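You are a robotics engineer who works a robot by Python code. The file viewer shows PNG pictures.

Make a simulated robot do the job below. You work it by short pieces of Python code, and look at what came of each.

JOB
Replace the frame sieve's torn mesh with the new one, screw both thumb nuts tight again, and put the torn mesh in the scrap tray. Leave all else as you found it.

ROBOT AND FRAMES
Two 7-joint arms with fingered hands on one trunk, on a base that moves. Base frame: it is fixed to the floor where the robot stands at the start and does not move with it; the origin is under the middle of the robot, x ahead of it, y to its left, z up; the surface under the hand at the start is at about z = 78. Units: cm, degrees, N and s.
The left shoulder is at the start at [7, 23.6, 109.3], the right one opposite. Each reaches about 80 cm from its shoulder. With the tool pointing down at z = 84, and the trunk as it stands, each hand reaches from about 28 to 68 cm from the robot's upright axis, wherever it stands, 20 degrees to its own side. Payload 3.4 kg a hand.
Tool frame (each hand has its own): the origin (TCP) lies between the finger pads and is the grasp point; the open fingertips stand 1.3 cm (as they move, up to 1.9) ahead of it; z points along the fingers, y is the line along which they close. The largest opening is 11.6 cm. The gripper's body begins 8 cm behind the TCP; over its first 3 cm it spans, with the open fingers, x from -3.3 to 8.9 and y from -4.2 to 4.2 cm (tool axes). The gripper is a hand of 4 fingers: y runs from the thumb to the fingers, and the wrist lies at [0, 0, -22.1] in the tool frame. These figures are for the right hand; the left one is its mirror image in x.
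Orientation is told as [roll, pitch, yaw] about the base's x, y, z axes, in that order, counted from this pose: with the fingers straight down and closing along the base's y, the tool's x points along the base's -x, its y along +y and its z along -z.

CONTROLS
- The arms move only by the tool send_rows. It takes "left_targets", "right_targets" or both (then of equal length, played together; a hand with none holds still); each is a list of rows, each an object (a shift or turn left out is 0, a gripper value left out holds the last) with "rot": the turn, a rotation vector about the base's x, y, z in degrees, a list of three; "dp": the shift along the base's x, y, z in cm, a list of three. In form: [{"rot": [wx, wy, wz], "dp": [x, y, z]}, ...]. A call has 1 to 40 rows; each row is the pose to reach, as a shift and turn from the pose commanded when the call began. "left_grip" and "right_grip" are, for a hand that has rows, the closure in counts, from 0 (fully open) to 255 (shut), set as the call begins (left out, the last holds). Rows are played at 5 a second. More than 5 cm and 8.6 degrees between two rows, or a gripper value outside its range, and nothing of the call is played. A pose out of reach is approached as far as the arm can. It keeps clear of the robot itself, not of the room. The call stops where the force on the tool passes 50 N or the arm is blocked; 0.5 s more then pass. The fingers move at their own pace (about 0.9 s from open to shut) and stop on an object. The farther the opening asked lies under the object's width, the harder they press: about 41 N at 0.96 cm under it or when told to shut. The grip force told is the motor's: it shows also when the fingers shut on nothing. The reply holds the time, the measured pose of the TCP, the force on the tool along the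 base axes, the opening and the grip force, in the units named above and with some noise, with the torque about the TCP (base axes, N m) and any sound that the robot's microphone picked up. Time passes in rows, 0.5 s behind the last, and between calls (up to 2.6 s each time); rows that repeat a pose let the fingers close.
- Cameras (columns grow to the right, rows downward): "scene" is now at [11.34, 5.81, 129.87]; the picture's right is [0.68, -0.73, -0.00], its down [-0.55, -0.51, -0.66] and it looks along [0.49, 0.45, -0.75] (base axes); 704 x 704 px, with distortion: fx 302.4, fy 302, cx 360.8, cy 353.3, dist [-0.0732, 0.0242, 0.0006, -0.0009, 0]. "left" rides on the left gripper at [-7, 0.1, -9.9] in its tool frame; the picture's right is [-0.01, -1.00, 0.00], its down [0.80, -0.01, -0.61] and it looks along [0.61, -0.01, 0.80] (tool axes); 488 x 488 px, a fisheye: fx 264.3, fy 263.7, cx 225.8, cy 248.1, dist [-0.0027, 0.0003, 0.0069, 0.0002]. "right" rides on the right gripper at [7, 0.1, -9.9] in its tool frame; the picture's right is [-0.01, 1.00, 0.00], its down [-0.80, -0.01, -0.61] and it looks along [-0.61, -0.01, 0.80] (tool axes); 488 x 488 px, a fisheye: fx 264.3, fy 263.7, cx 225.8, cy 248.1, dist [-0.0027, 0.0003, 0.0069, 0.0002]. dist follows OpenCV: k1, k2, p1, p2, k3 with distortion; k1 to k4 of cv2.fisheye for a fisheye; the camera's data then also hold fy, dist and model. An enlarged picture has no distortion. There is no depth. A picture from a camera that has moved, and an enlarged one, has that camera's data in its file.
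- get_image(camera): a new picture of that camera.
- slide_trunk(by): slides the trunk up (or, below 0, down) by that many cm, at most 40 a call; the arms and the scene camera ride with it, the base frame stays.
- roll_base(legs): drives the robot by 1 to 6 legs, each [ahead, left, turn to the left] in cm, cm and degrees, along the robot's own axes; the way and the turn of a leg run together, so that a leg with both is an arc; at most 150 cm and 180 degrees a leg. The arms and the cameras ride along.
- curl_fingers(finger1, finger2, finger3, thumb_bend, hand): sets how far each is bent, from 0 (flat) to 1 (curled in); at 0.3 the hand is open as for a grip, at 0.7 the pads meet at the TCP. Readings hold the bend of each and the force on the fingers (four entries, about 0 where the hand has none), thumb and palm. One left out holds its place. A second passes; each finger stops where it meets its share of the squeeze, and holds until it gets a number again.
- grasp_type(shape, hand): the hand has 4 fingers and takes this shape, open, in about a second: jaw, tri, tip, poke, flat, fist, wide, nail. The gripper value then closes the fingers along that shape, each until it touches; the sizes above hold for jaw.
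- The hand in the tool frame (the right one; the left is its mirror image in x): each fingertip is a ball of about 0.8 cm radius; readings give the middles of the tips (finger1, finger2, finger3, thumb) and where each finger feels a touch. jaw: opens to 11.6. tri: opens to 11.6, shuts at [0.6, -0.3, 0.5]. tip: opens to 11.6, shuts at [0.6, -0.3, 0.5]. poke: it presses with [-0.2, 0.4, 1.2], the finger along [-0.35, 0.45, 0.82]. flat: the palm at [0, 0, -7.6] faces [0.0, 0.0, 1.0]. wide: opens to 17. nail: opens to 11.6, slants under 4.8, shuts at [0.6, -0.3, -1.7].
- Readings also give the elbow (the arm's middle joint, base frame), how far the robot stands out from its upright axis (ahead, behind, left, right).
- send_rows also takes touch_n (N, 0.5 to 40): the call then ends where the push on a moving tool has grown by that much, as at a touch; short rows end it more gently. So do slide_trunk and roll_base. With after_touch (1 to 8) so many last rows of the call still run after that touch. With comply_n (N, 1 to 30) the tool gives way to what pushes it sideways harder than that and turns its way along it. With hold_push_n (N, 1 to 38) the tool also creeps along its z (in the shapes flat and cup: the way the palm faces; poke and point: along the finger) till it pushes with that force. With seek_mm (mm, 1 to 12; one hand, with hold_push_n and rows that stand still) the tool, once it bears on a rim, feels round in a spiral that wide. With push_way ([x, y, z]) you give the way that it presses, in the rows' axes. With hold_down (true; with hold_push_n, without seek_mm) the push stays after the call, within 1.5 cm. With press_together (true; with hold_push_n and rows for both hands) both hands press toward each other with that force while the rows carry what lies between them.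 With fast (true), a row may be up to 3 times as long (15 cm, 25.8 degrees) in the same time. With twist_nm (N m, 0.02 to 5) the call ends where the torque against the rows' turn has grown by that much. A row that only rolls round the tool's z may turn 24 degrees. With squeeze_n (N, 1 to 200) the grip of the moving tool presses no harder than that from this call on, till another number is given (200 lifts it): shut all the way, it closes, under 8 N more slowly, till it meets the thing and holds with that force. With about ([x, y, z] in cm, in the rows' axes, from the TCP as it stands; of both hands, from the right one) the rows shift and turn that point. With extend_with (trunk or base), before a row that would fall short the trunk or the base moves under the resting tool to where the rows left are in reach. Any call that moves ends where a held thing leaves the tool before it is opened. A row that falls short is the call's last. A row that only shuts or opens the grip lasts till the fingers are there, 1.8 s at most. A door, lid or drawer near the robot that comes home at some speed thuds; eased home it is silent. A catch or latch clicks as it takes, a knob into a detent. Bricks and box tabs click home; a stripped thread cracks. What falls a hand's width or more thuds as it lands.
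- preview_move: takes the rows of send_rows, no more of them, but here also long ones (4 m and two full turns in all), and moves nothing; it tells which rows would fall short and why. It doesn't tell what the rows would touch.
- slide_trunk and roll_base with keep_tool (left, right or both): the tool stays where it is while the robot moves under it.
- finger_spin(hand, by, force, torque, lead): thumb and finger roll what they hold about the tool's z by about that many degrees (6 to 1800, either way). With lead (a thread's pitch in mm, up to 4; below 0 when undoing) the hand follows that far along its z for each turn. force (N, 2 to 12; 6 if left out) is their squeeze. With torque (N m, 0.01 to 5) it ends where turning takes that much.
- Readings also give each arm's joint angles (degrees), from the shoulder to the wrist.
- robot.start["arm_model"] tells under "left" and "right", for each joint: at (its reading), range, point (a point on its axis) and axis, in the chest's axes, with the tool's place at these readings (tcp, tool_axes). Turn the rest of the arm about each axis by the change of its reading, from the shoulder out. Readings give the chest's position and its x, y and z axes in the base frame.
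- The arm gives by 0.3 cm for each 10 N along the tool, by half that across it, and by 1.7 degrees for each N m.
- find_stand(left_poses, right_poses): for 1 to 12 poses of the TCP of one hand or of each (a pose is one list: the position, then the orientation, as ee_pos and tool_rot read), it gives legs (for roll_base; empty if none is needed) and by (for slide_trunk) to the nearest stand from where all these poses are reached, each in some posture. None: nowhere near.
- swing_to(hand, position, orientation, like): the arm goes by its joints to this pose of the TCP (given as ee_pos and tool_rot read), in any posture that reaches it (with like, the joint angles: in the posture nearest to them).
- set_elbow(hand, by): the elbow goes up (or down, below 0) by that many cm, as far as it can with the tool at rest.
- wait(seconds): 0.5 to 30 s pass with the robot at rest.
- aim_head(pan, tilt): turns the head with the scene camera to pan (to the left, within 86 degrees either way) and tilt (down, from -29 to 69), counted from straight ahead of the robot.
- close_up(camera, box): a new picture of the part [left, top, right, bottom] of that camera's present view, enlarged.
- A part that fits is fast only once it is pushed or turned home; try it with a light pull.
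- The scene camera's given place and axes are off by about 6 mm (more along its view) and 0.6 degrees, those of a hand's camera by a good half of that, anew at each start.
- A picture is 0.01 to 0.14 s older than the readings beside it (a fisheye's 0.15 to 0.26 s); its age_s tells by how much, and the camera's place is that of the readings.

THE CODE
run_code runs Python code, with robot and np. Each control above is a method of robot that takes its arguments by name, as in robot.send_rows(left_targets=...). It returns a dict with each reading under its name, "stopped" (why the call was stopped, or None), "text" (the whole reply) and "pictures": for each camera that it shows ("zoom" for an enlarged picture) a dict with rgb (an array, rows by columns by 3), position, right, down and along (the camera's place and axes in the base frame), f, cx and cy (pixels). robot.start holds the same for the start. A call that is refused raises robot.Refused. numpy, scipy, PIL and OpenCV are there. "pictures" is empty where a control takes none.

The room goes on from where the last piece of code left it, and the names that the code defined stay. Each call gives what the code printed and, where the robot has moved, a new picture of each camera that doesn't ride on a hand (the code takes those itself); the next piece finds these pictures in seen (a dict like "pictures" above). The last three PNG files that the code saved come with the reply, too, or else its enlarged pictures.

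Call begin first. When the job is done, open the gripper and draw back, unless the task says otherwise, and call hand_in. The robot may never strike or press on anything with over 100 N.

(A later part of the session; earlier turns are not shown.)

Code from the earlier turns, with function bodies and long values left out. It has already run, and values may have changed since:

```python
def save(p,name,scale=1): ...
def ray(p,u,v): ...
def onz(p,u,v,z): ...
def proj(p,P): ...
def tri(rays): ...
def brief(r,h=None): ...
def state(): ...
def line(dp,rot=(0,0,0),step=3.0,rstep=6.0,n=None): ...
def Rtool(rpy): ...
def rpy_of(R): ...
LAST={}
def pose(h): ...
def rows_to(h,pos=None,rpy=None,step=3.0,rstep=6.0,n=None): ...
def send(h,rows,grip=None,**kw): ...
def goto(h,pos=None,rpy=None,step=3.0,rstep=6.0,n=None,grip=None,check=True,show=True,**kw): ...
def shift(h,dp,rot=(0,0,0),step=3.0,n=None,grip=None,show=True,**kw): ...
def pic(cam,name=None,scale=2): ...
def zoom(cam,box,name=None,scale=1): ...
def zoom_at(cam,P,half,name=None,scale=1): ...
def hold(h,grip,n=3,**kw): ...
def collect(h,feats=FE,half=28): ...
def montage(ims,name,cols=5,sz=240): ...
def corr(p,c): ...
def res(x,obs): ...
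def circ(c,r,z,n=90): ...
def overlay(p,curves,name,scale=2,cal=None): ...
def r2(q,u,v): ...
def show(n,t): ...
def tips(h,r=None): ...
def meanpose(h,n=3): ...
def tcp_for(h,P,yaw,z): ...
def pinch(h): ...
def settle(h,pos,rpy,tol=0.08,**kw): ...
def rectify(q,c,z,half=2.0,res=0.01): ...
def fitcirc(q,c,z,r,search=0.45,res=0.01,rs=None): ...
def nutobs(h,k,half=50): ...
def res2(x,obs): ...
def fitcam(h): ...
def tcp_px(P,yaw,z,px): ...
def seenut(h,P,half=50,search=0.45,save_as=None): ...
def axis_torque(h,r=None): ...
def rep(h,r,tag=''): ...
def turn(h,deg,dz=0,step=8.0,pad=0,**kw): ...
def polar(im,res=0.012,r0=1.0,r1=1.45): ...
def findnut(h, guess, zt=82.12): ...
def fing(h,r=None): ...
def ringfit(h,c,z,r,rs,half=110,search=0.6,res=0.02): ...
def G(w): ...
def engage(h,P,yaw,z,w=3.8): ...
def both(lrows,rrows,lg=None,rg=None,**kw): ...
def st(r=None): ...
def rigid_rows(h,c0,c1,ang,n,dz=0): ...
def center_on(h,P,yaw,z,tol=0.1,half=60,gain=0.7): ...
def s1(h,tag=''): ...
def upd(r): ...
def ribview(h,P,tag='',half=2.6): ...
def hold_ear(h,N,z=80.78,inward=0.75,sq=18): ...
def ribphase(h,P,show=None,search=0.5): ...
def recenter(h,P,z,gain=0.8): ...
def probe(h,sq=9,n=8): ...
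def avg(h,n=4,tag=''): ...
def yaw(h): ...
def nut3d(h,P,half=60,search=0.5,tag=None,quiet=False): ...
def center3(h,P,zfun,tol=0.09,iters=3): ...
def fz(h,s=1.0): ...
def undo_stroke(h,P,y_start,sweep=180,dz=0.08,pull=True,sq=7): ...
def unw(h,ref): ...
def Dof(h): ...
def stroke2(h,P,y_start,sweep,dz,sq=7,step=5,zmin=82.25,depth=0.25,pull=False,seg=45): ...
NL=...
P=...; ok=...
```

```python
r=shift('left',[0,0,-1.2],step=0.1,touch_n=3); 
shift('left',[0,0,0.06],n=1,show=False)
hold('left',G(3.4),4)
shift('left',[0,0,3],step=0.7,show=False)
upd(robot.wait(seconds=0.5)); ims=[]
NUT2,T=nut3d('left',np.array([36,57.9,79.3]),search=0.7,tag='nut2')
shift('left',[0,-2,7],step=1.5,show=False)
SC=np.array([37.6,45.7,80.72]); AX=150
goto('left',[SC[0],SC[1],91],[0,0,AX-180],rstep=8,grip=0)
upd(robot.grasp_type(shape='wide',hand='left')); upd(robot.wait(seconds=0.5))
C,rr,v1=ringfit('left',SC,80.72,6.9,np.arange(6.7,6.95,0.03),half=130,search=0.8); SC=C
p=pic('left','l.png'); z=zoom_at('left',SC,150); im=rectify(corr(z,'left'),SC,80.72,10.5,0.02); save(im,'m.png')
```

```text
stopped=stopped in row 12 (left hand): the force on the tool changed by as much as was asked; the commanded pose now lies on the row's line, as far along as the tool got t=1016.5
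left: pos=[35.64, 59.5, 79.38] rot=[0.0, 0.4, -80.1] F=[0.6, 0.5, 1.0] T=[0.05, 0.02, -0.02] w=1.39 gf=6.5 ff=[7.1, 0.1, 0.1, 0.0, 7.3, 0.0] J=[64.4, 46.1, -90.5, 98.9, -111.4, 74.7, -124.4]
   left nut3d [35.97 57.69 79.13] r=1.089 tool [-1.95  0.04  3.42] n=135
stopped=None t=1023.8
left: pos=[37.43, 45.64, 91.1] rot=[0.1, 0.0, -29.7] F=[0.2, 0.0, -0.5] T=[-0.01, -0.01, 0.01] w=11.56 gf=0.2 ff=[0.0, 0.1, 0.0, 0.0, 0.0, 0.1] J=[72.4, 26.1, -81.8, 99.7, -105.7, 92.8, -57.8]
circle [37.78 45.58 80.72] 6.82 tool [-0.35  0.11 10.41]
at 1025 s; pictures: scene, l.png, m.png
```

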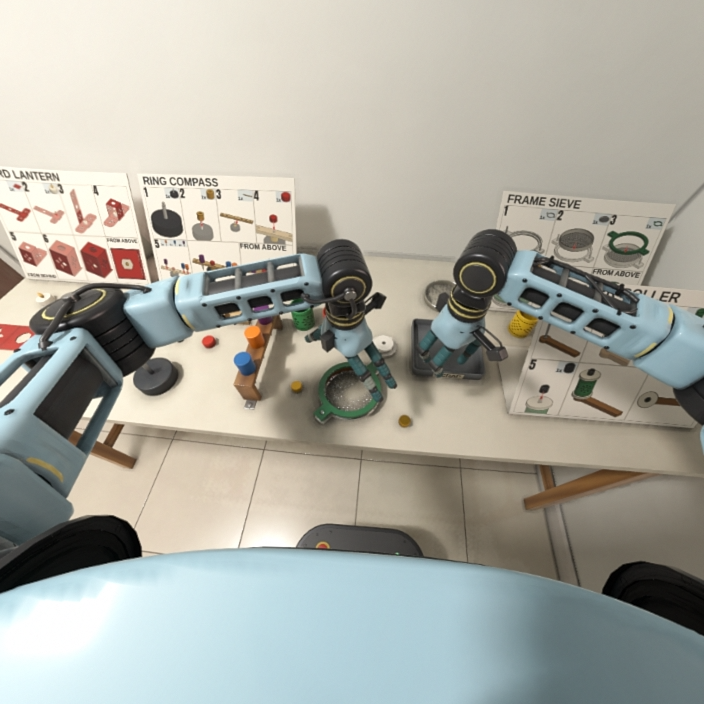

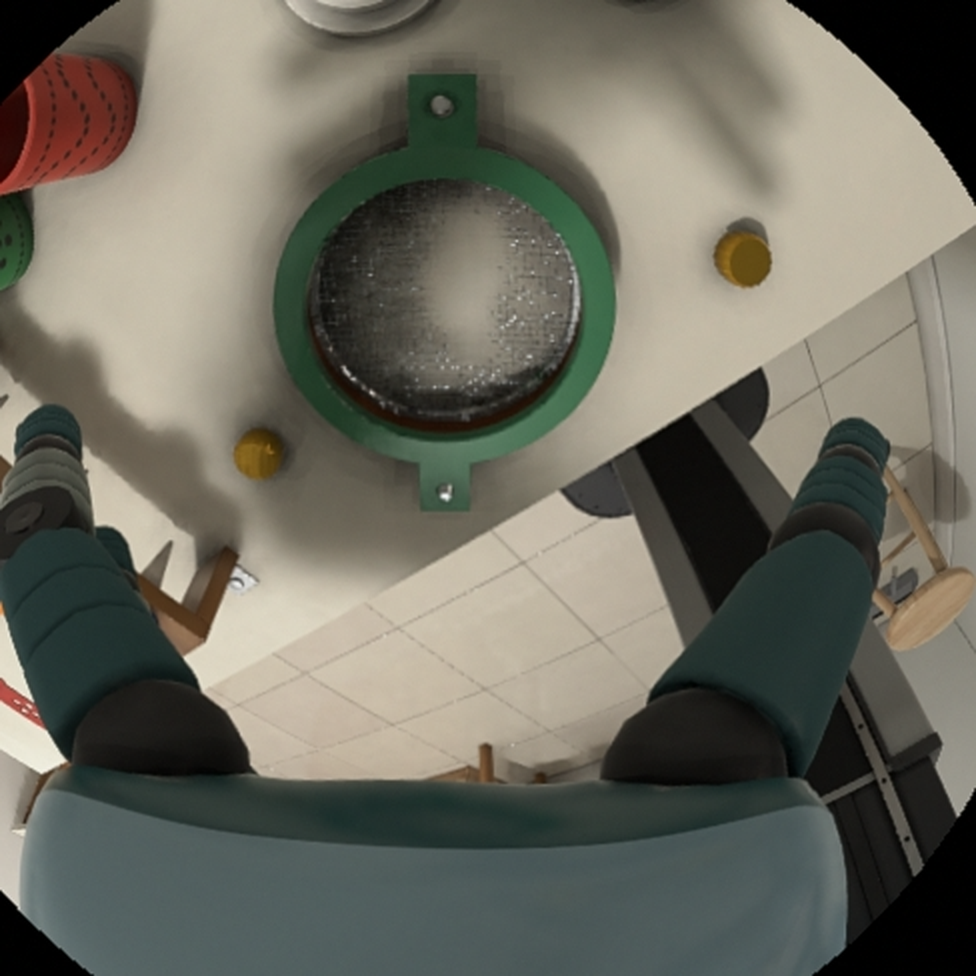

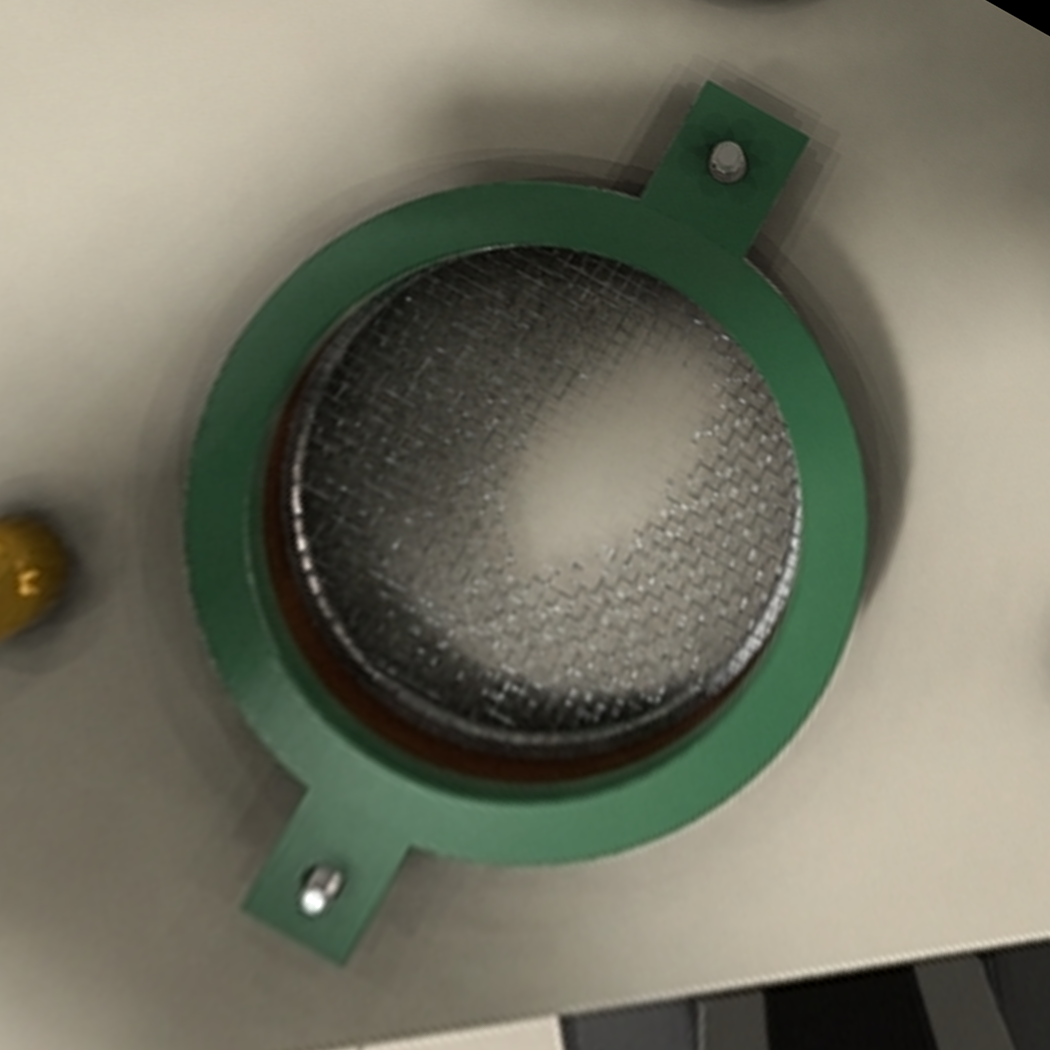

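```python
NUT2[2]=79.3
AXR=-29.2
goto('left',[SC[0],SC[1],84],[0,0,AXR],step=2,grip=22)
upd(robot.wait(seconds=0.5))
C,rr,v1=ringfit('left',SC,80.72,6.9,np.arange(6.7,6.95,0.03),half=175,search=0.6)
p,R=pose('left'); T=R.T@(C-p); dp=R@np.array([T[0],T[1]-0.08,0]); dp[2]=80.15-p[2]
r=shift('left',dp,step=0.4,touch_n=5)
r=hold('left',255,12,squeeze_n=4); brief(r,'left'); fing('left'); print(r.get('left_touch'),r['left_mean force'])
pic('left','l.png'); zoom_at('scene',[37,46,82],75,'z1.png')
```

```text
stopped=None t=1026.5
left: pos=[37.68, 45.62, 83.88] rot=[-0.1, 0.1, -29.3] F=[0.2, -0.2, 0.2] T=[0.01, -0.03, 0.03] w=15.62 gf=0.0 ff=[0.1, 0.0, 0.0, 0.0, 0.1, 0.1] J=[66.7, 24.2, -86.6, 93.5, -111.6, 85.1, -59.9]
circle [37.8  45.72 80.72] 6.85 tool [-0.07  0.14  3.17]
stopped=None t=1029.5
left: pos=[37.97, 45.55, 80.18] rot=[-0.1, 0.0, -29.3] F=[-0.1, -0.1, 0.0] T=[0.01, 0.01, 0.0] w=15.61 gf=0.0 ff=[0.1, 0.0, 0.1, 0.0, 0.0, 0.0] J=[63.9, 22.7, -88.8, 89.1, -114.2, 80.9, -61.4]
stopped=None t=1033.1
left: pos=[37.8, 45.6, 80.21] rot=[0.0, 0.0, -29.3] F=[0.7, 0.1, 2.4] T=[0.04, -0.01, -0.02] w=13.38 gf=3.4 ff=[3.1, 4.0, 3.9, 0.1, 2.5, 0.0] J=[63.9, 22.7, -88.8, 89.2, -114.2, 81.0, -61.3]
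None wide w 13.38 gf 3.4 bend [0.21, 0.21, 0.2, 0.31] [[-1.86, 7.4, -0.01], [1.98, 7.45, -0.13], [1.92, -7.55, -0.15], [-1.82, -7.55, -0.1]] [3.1, 4.0, 3.9, 0.1, 2.5, 0.0]
[[-1.66, 6.57, -0.55], [1.81, 6.68, -0.58], [1.79, -6.66, -0.59], [-1.57, -6.62, -0.65]] [0.53, 0.37, 1.81]
at 1033 s; pictures: scene, l.png, z1.png
```

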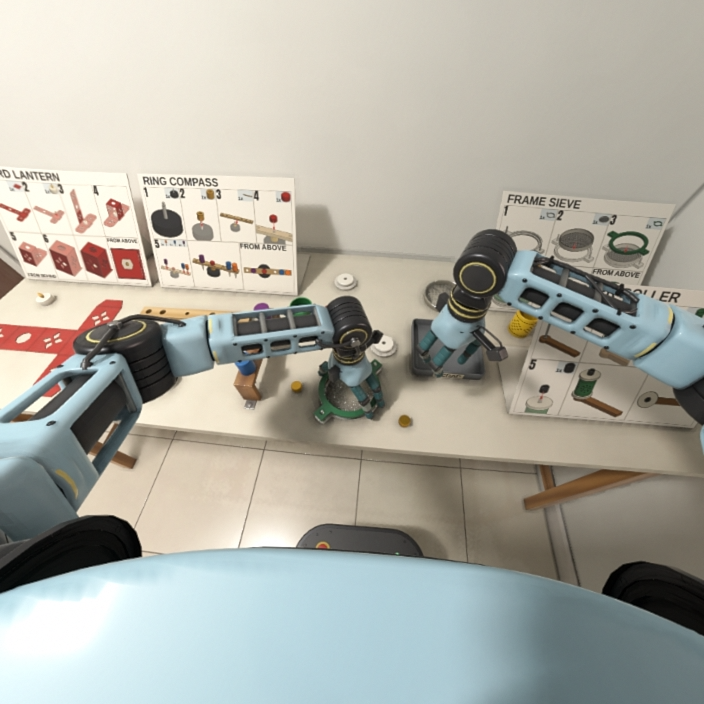

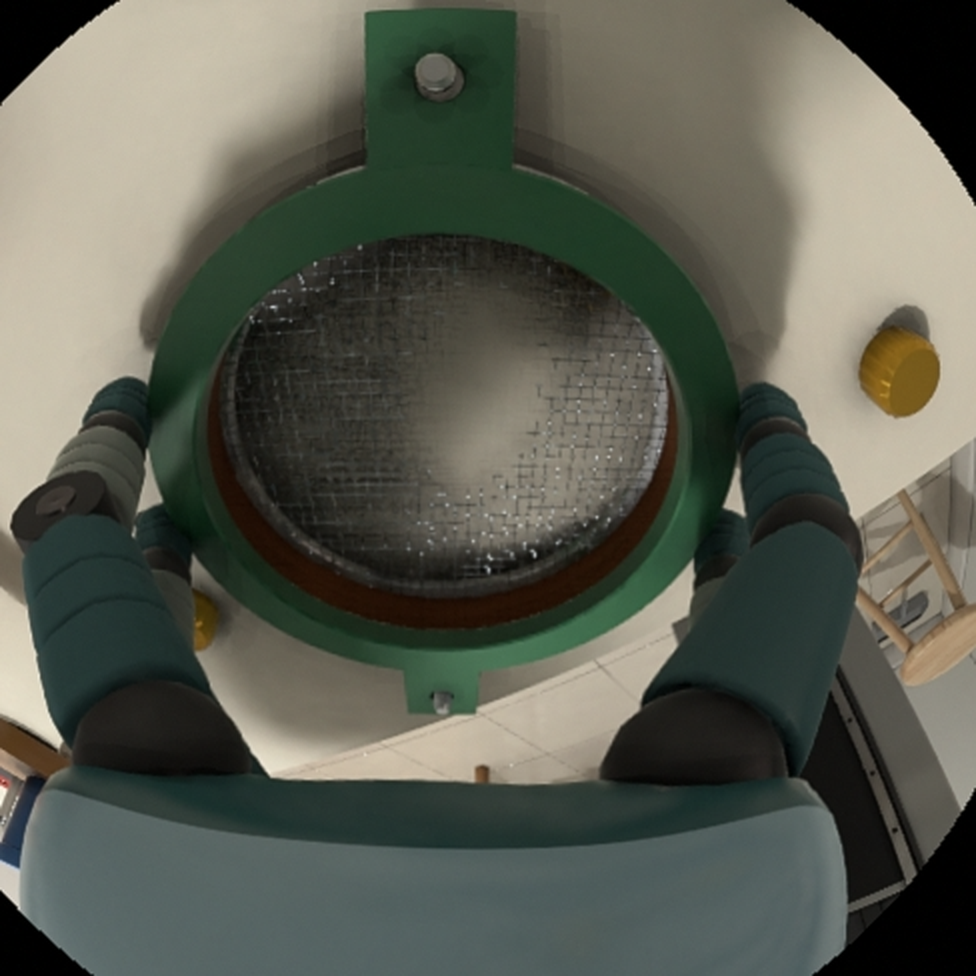

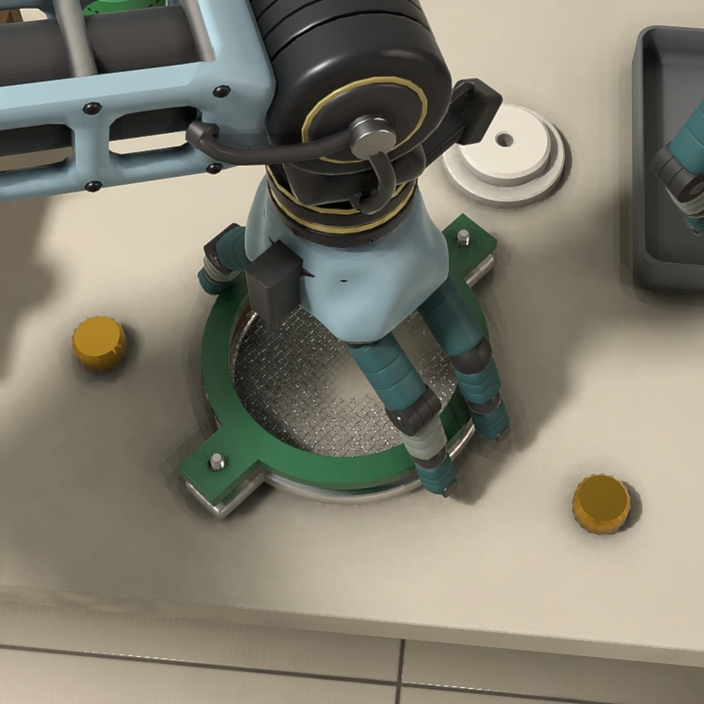

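```python
import inspect
p=pic('left','l0.png'); q=pic('right','r0.png'); s=pic('scene','s0.png')
print(pose('left'), pose('right'))
fing('left')
```

```text
(array([37.8 , 45.6 , 80.21]), array([[-0.87206927,  0.48938245,  0.        ],
       [ 0.48938245,  0.87206927,  0.        ],
       [ 0.        ,  0.        , -1.        ]])) (array([42.  , 27.92, 92.98]), array([[-0.70461704, -0.70957824,  0.00368079],
       [-0.70955344,  0.70462449,  0.00618351],
       [-0.00698126,  0.00174529, -0.99997411]]))
None wide w 13.38 gf 3.4 bend [0.21, 0.21, 0.2, 0.31] [[-1.86, 7.4, -0.01], [1.98, 7.45, -0.13], [1.92, -7.55, -0.15], [-1.82, -7.55, -0.1]] [3.1, 4.0, 3.9, 0.1, 2.5, 0.0]
at 1033 s; pictures: l0.png, r0.png, s0.png
```

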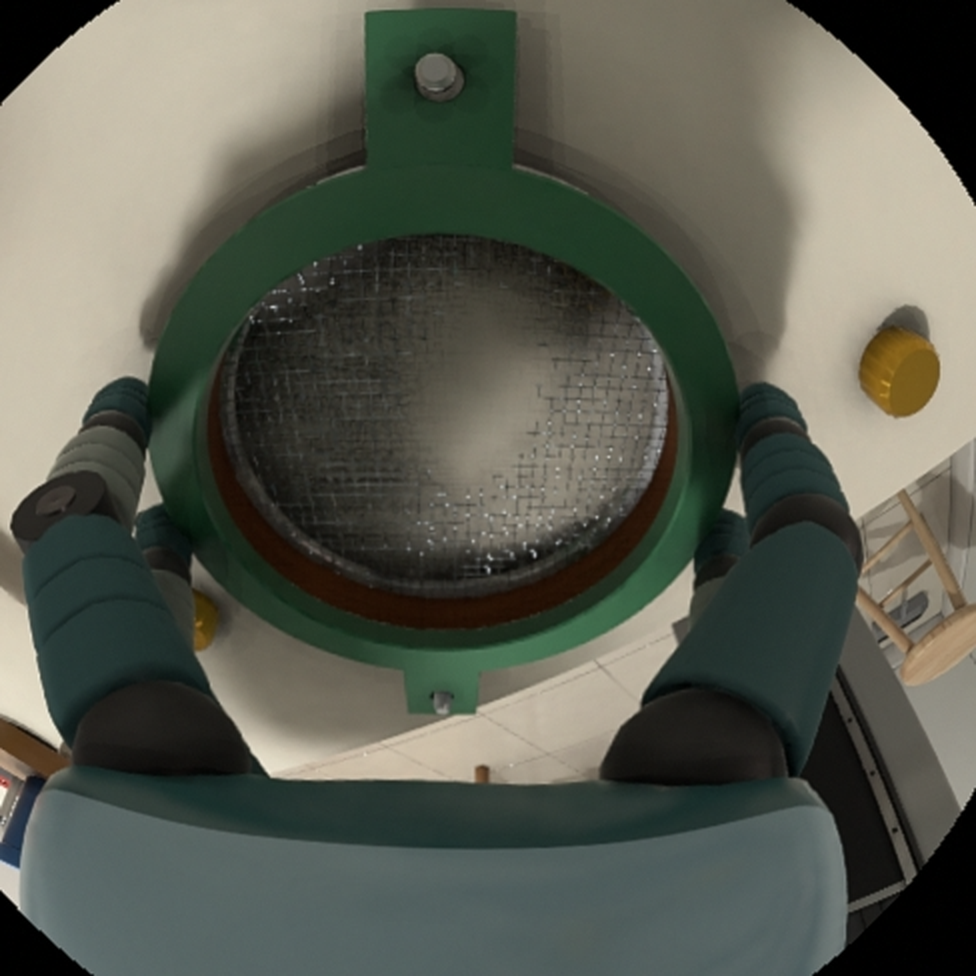

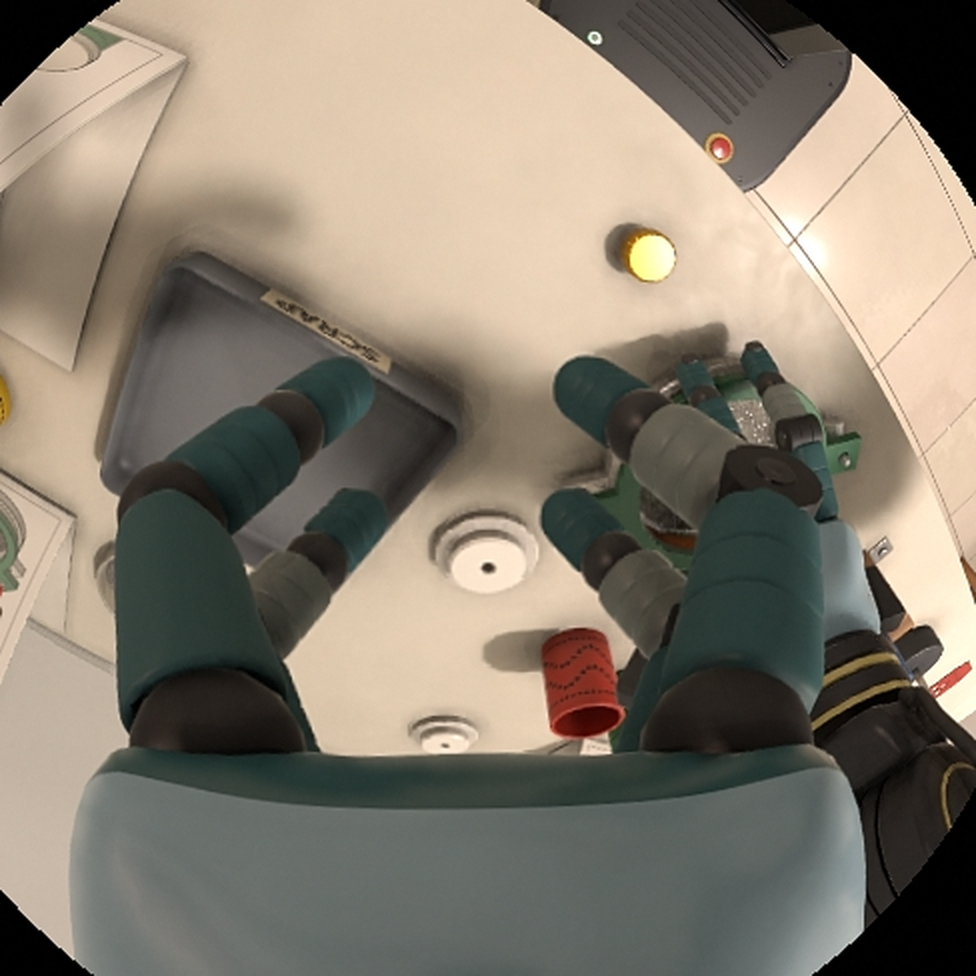

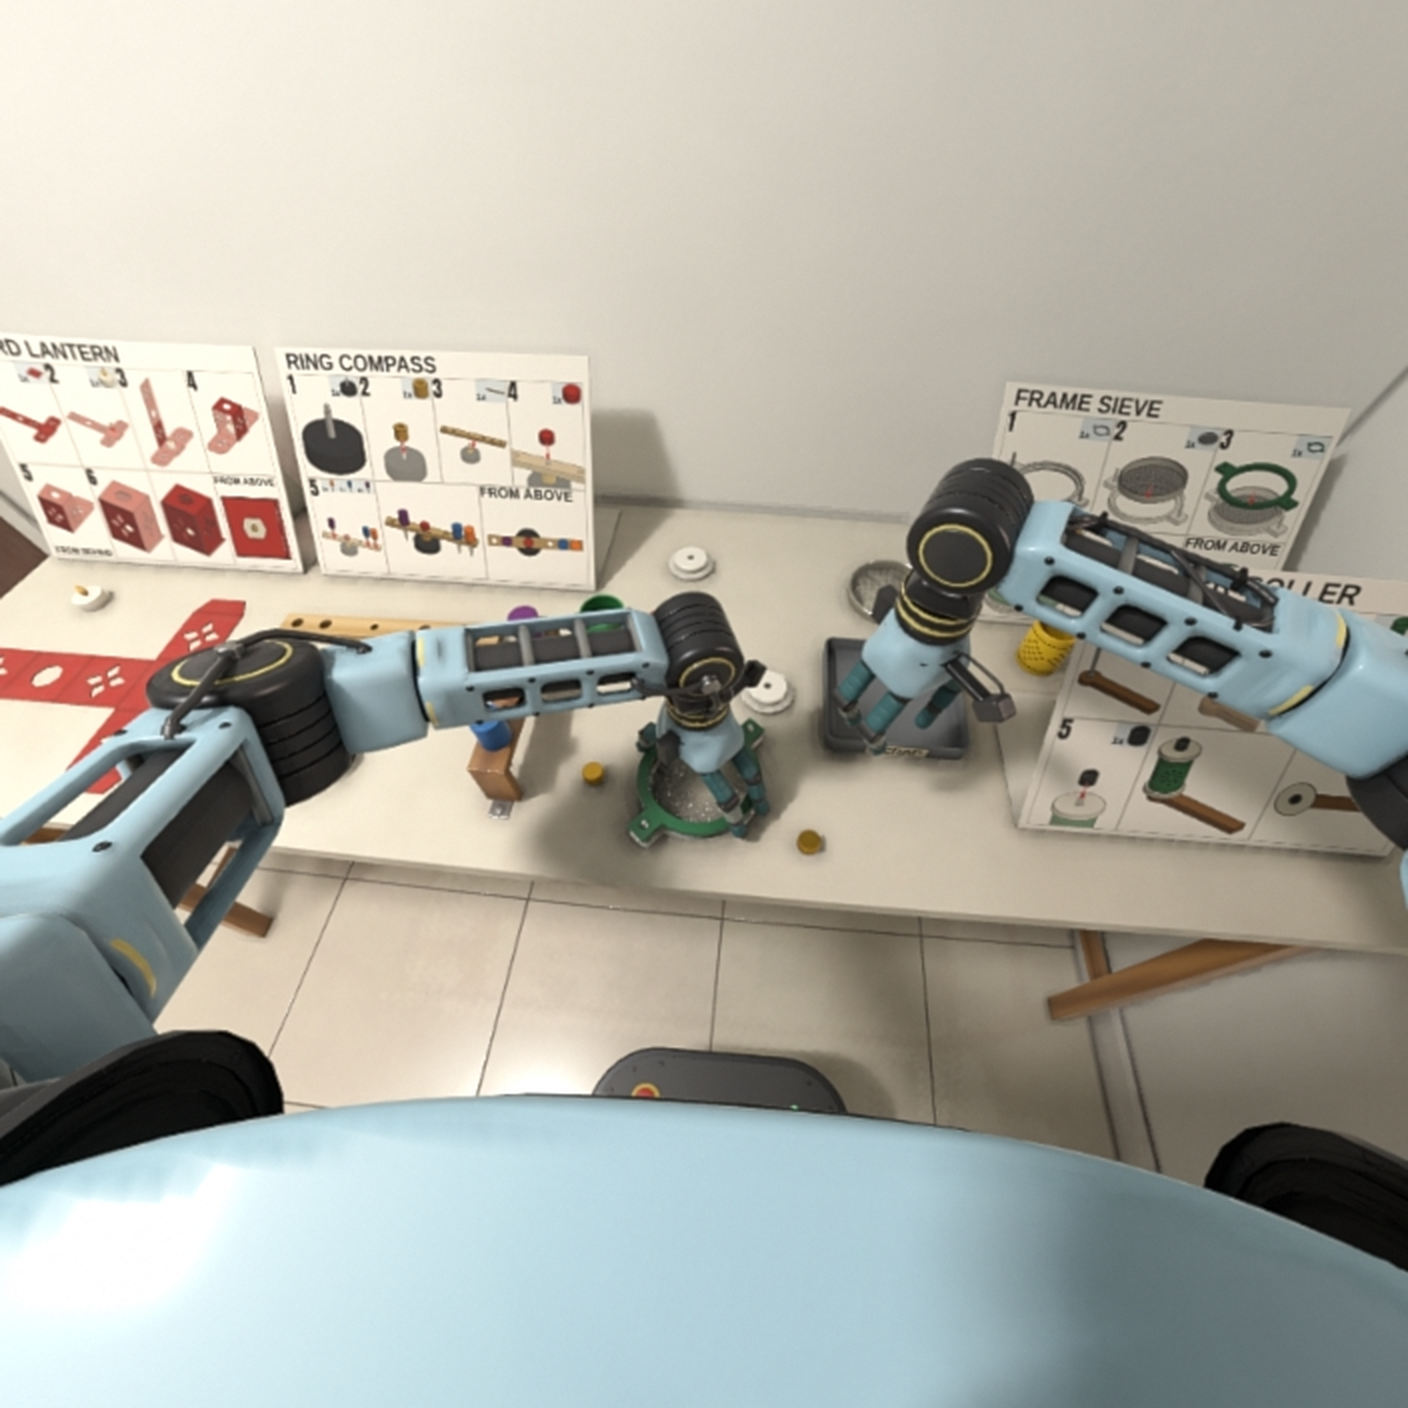

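```python
print('f0', fz('left',1.0))
r=shift('left',[0,0,0.5],n=6)
fing('left')
print('f1', fz('left',1.0))
p=pic('left','l1.png')
z=zoom_at('right',np.array([37.8,45.6,80.3]),90,'r1.png')
```

```text
f0 2.55
stopped=None t=1035.8
left: pos=[38.01, 45.65, 80.74] rot=[0.0, 0.0, -29.3] F=[0.1, -0.6, -0.9] T=[-0.02, 0.0, 0.01] w=13.06 gf=4.1 ff=[2.5, 2.8, 3.2, 0.0, 2.2, 0.0] J=[64.2, 23.0, -88.6, 89.9, -113.9, 81.4, -61.1]
None wide w 13.06 gf 4.1 bend [0.25, 0.24, 0.22, 0.31] [[-1.89, 7.07, 0.22], [1.96, 7.25, 0.1], [1.87, -7.31, -0.02], [-1.9, -7.26, 0.13]] [2.5, 2.8, 3.2, 0.0, 2.2, 0.0]
f1 -0.17
at 1037 s; pictures: scene, l1.png, r1.png
```

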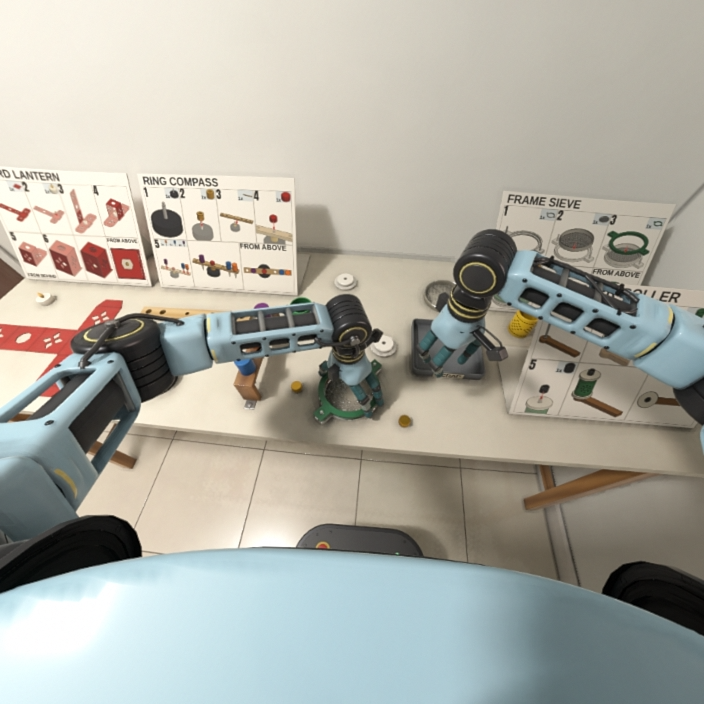

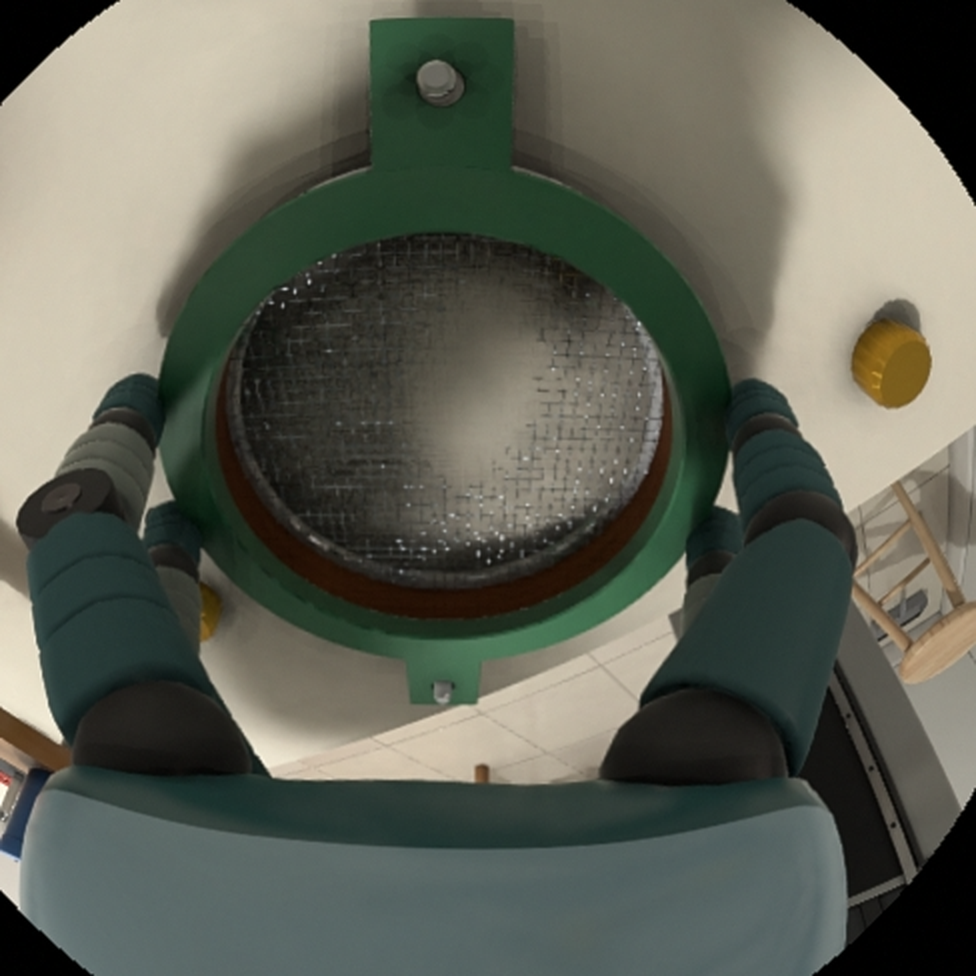

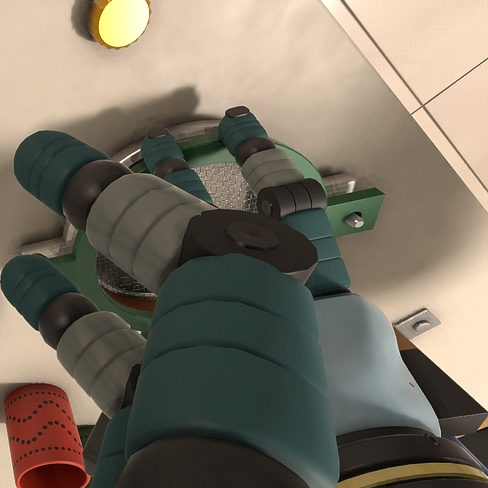

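```python
print(LAST['text'][-900:])
r=shift('left',[0,0,0.3],n=4)
fing('left')
print('f1', fz('left',1.0))
p=pic('left','l2.png')
print(r['text'][-1500:])
```

```text
9, 81.4, -61.1]
left_elbow: [19.56, 69.66, 108.54]
right_ee_pos: [42.01, 27.92, 92.97]
right_tool_rot: [0.1, -0.4, 45.2]
right_ft_force: [0.1, 0.2, -0.1]
right_mean force: [0.07, 0.05, -0.14]
right_wrist_torque: [-0.01, 0.0, -0.03]
right_width: 3.89
right_finger_force: 0.1
right_shape: tip
right_bend: [0.56, 0.56, 0.56, 0.56]
right_finger forces: [0.0, 0.0, 0.0, 0.0, 0.1, 0.0]
right_fingertips: [[1.91, 2.79, 0.47], [-1.95, 2.79, 0.54], [-1.93, -2.85, 0.48], [1.95, -2.84, 0.5]]
right_joint angles: [74.1, 40.3, -79.6, 105.3, 78.1, -92.8, -61.5]
right_elbow: [30.58, -0.09, 114.14]
trunk travel left (down, up): [-70.6, 23.4]
robot x, y, heading: [-5.62, 32.9, 10.2]
stands out: [52.6, 26.3, 37.7, 45.9]
chest position: [-4.69, 32.95, 119.98]
chest axes: [[0.9843, 0.1762, -0.0031], [-0.1762, 0.9843, 0.0004], [0.0031, 0.0002, 1.0]]
head pan, tilt: [5.1, 55.0]
stops so far: 1, the hardest at 94 N
stopped=None t=1038.4
left: pos=[38.08, 45.62, 80.94] rot=[0.1, -0.1, -29.2] F=[0.2, -0.8, -0.4] T=[0.0, 0.01, 0.01] w=13.06 gf=4.2 ff=[1.7, 2.1, 2.7, 0.1, 1.2, 0.1] J=[64.5, 23.0, -88.4, 90.0, -113.7, 81.7, -61.1]
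None wide w 13.06 gf 4.2 bend [0.25, 0.24, 0.23, 0.31] [[-1.92, 7.0, 0.07], [1.96, 7.25, 0.1], [1.9, -7.15, 0.03], [-1.79, -7.14, 0.09]] [1.7, 2.1, 2.7, 0.1, 1.2, 0.1]
f1 -0.47
clock: 1038.4
left_ee_pos: [38.08, 45.62, 80.94]
left_tool_rot: [0.1, -0.1, -29.2]
left_ft_force: [0.2, -0.8, -0.4]
left_wrist_torque: [0.0, 0.01, 0.01]
left_width: 13.06
left_finger_force: 4.2
left_shape: wide
left_bend: [0.25, 0.24, 0.23, 0.31]
left_finger forces: [1.7, 2.1, 2.7, 0.1, 1.2, 0.1]
left_fingertips: [[-1.92, 7.0, 0.07], [1.96, 7.25, 0.1], [1.9, -7.15, 0.03], [-1.79, -7.14, 0.09]]
left_touch: [[-1.64, 6.65, 0.17], [1.78, 6.65, 0.27], [1.8, -6.68, 0.16], [-1.61, -6.59, 0.22]]
left_joint angles: [64.5, 23.0, -88.4, 90.0, -113.7, 81.7, -61.1]
left_elbow: [19.61, 69.56, 108.88]
right_ee_pos: [42.02, 27.92, 92.97]
right_tool_rot: [0.1, -0.4, 45.2]
right_ft_force: [0.5, 0.4, -0.2]
right_wrist_torque: [0.02, 0.02, 0.0]
right_width: 3.89
right_finger_force: 0.2
right_shape: tip
right_bend: [0.56, 0.56, 0.56, 0.56]
right_finger forces: [0.0, 0.1, 0.0, 0.1, 0.1, 0.1]
right_fingertips: [[1.91, 2.79, 0.47], [-1.95, 2.79, 0.54], [-1.93, -2.85, 0.48], [1.95, -2.84, 0.5]]
right_joint angles: [74.1, 40.3, -79.6, 105.3, 78.1, -92.8, -61.5]
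right_elbow: [30.58, -0.09, 114.14]
left joints allow a turn about the tool's z of: [110.0, -260.0]
trunk travel left (down, up): [-70.6, 23.4]
robot x, y, heading: [-5.62, 32.9, 10.1]
stands out: [52.6, 26.3, 37.7, 45.9]
chest position: [-4.68, 32.95, 119.98]
chest axes: [[0.9843, 0.1762, -0.0031], [-0.1762, 0.9843, 0.0004], [0.0031, 0.0002, 1.0]]
head pan, tilt: [5.1, 55.0]
stops so far: 1, the hardest at 94 N
at 1039 s; pictures: scene, l2.png
```

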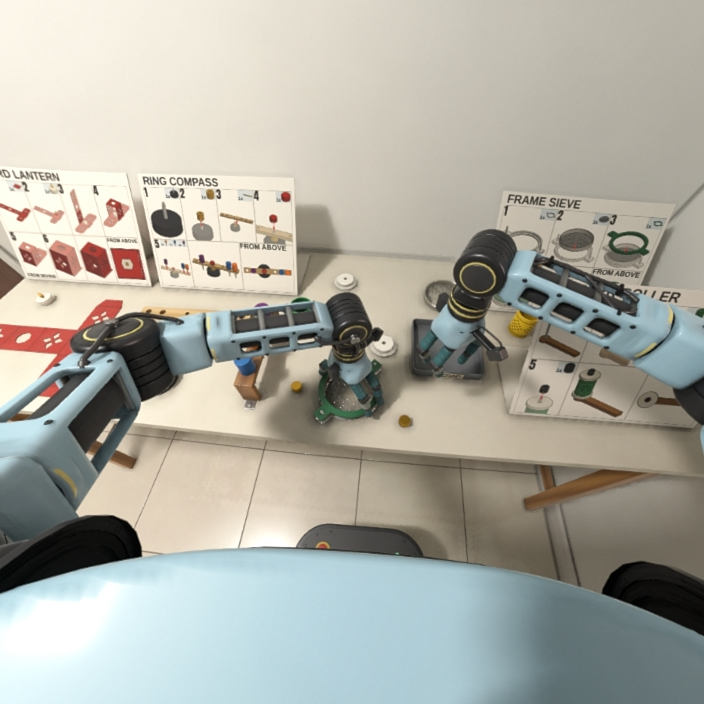

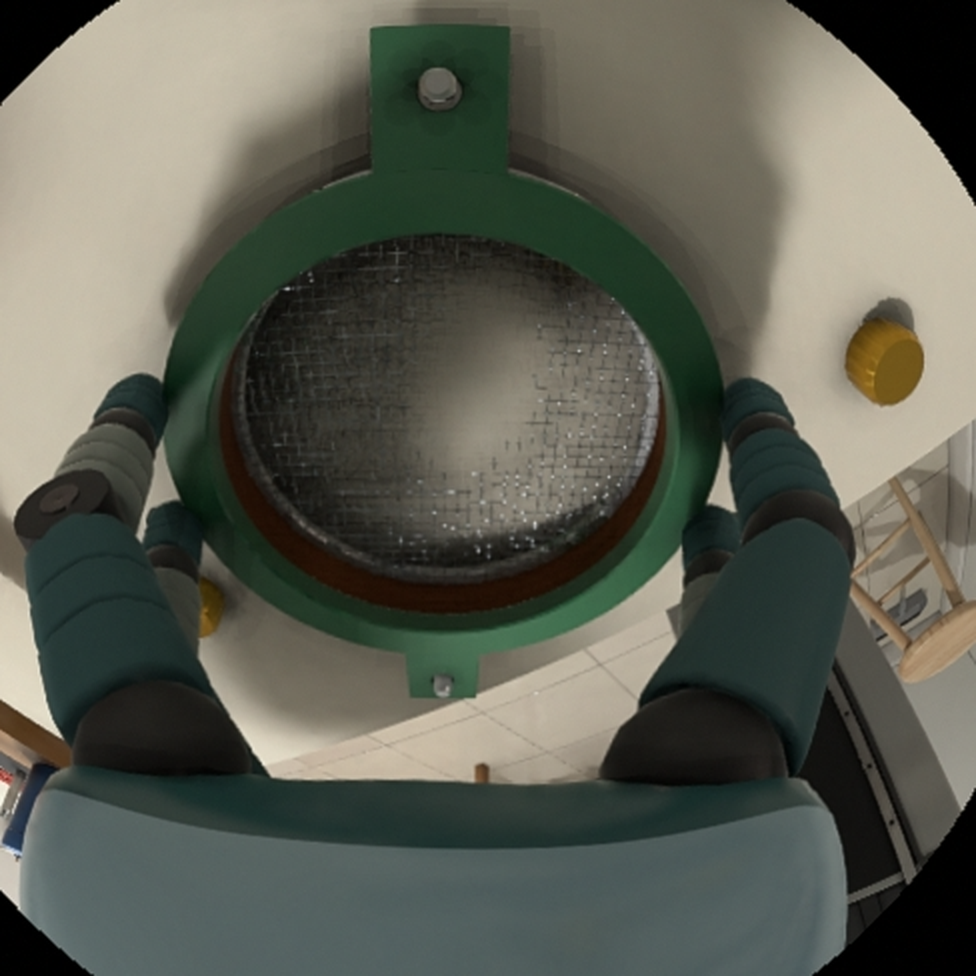

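```python
r=hold('left',22,n=4)
fing('left')
r=shift('left',[0,0,5],step=1.0)
r=upd(robot.grasp_type(shape='jaw',hand='left'))
r=hold('left',G(7.0),n=5)
fing('left')
p=pic('left','l3.png')
print(G(7.0))
print(ringfit('left',np.array([37.8,45.65]),80.72,6.82,1) if False else '')
```

```text
None wide w 15.47 gf 0.0 bend [0.08, 0.08, 0.08, 0.28] [[-1.86, 8.62, -0.72], [1.95, 8.6, -0.82], [1.92, -8.6, -0.77], [-1.79, -8.58, -0.71]] [0.0, 0.1, 0.1, 0.1, 0.1, 0.0]
stopped=None t=1042.6
left: pos=[37.83, 45.42, 86.06] rot=[0.1, -0.1, -29.2] F=[0.2, 0.7, 0.1] T=[-0.01, -0.02, 0.02] w=15.47 gf=0.1 ff=[0.0, 0.0, 0.0, 0.0, 0.0, 0.1] J=[68.7, 24.5, -85.5, 95.1, -109.8, 87.2, -59.2]
None jaw w 6.98 gf 0.1 bend [0.46, 0.46, 0.46, 0.46] [[-1.93, 4.31, 0.54], [1.82, 4.31, 0.52], [1.83, -4.23, 0.54], [-1.76, -4.29, 0.51]] [0.1, 0.0, 0.1, 0.0, 0.1, 0.0]
101
at 1045 s; pictures: scene, l3.png
```

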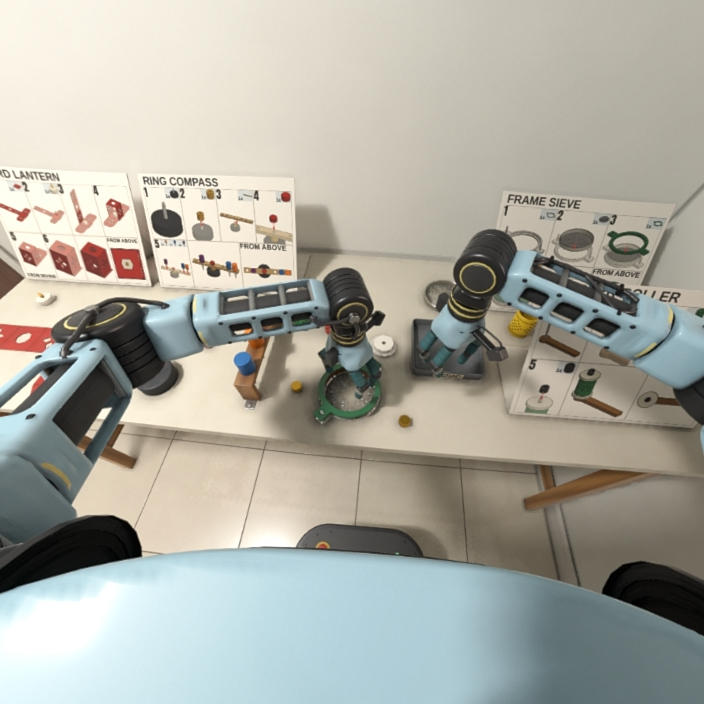

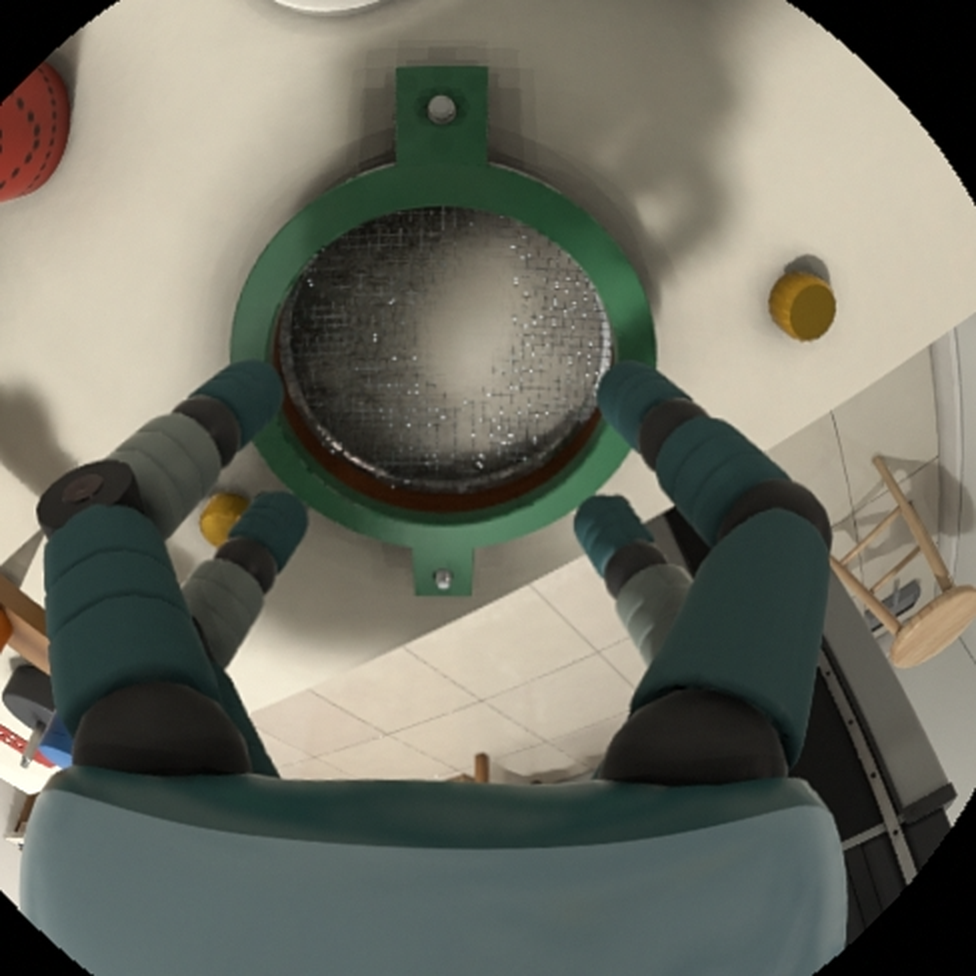

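```python
import cv2
def tool_pt(u,v,xpl,h='left'):
    f=np.array([264.3,263.7]);c=np.array([225.8,248.1])
    K=np.array([[f[0],0,c[0]],[0,f[1],c[1]],[0,0,1]]);D=np.array([-0.0027,0.0003,0.0069,0.0002])
    xy=cv2.fisheye.undistortPoints(np.array([[[u,v]]],float),K,D)[0,0]
    R=np.array([[-0.01,-1,0],[0.8,-0.01,-0.61],[0.61,-0.01,0.8]]);o=np.array([-7,0.1,-9.9])
    d=xy[0]*R[0]+xy[1]*R[1]+R[2]
    t=(xpl-o[0])/d[0]
    return o+t*d
for nm,pts in [('jaw7 L',[(250,392),(205,425),(88,495)]),('jaw7 R',[(628,393),(668,428),(780,520)]),('wide13 L',[(133,400),(122,432),(65,510)]),('wide13 R',[(755,405),(765,440),(803,535)])]:
    P=[tool_pt(u/2,v/2,-1.9) for u,v in pts]
    print(nm,np.round(P,2).tolist(),'slant',np.degrees(np.arctan2(abs(P[1][1])-abs(P[0][1]),P[0][2]-P[1][2])).round(1))
z=zoom('left',[90,160,190,260],'lz.png')
s=zoom_at('scene',np.array([37.8,45.6,84]),45,'sz.png')
```

```text
jaw7 L [[-1.9, 4.67, 0.73], [-1.9, 5.21, -0.78], [-1.9, 6.82, -3.26]] slant 19.7
jaw7 R [[-1.9, -4.05, 0.79], [-1.9, -4.49, -0.8], [-1.9, -5.66, -3.82]] slant 15.3
wide13 L [[-1.9, 7.96, 0.67], [-1.9, 7.34, -0.93], [-1.9, 7.12, -3.73]] slant -21.0
wide13 R [[-1.9, -7.49, 0.63], [-1.9, -6.82, -1.09], [-1.9, -5.95, -4.23]] slant -21.2
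at 1045 s; pictures: lz.png, sz.png
```

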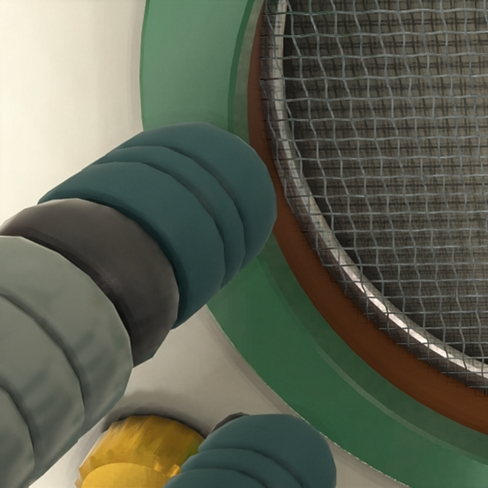

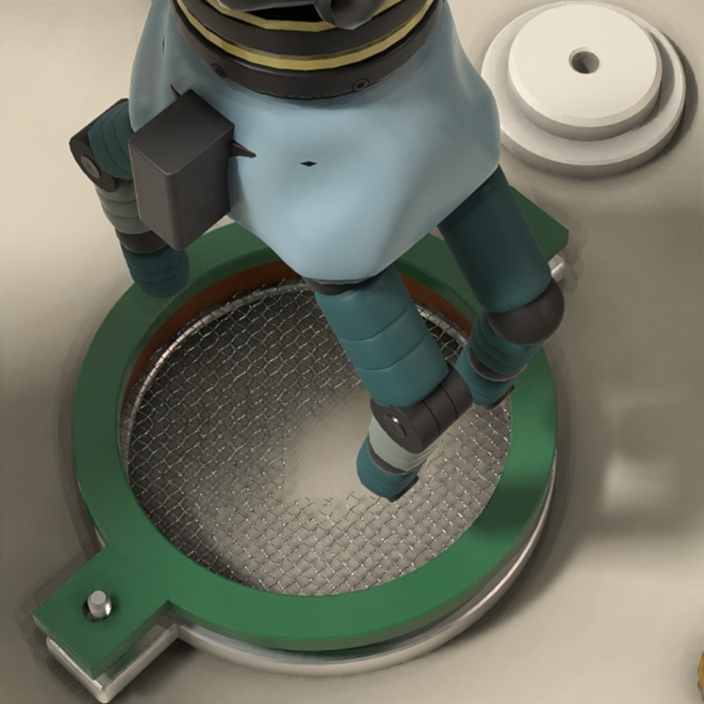

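```python
ims=[]
C,rr,vis=ringfit('left',[37.8,45.6],80.72,6.82,[6.78,6.82,6.86],half=140); ims.append(vis)
z=zoom_at('left',[45.0,41.6,81],30); q=corr(z,'left')
S1,r1,v=fitcirc(q,[45.0,41.6],81.4,0.25,search=0.5,rs=[0.2,0.23,0.26,0.3]); ims.append(v); print(S1,r1)
H1,r1,v=fitcirc(q,[45.0,41.6],80.72,0.4,search=0.5,rs=[0.38,0.4,0.42]); ims.append(v); print(H1,r1)
z=zoom_at('left',[30.6,49.7,81],25); q=corr(z,'left')
H2,r1,v=fitcirc(q,[30.6,49.7],80.72,0.4,search=0.5,rs=[0.38,0.4,0.42]); ims.append(v); print(H2,r1)
montage(ims,'m.png',2,500)
SC=C.copy()
ax=np.degrees(np.arctan2(H1[1]-C[1],H1[0]-C[0])); print(ax)
```

```text
circle [37.74 45.7  80.72] 6.82 tool [0.2  0.13 5.19]
[44.98 41.66 81.4 ] 0.3
[44.95 41.69 80.72] 0.4
[30.49 49.8  80.72] 0.38
-29.081585862805696
at 1045 s; pictures: m.png
```

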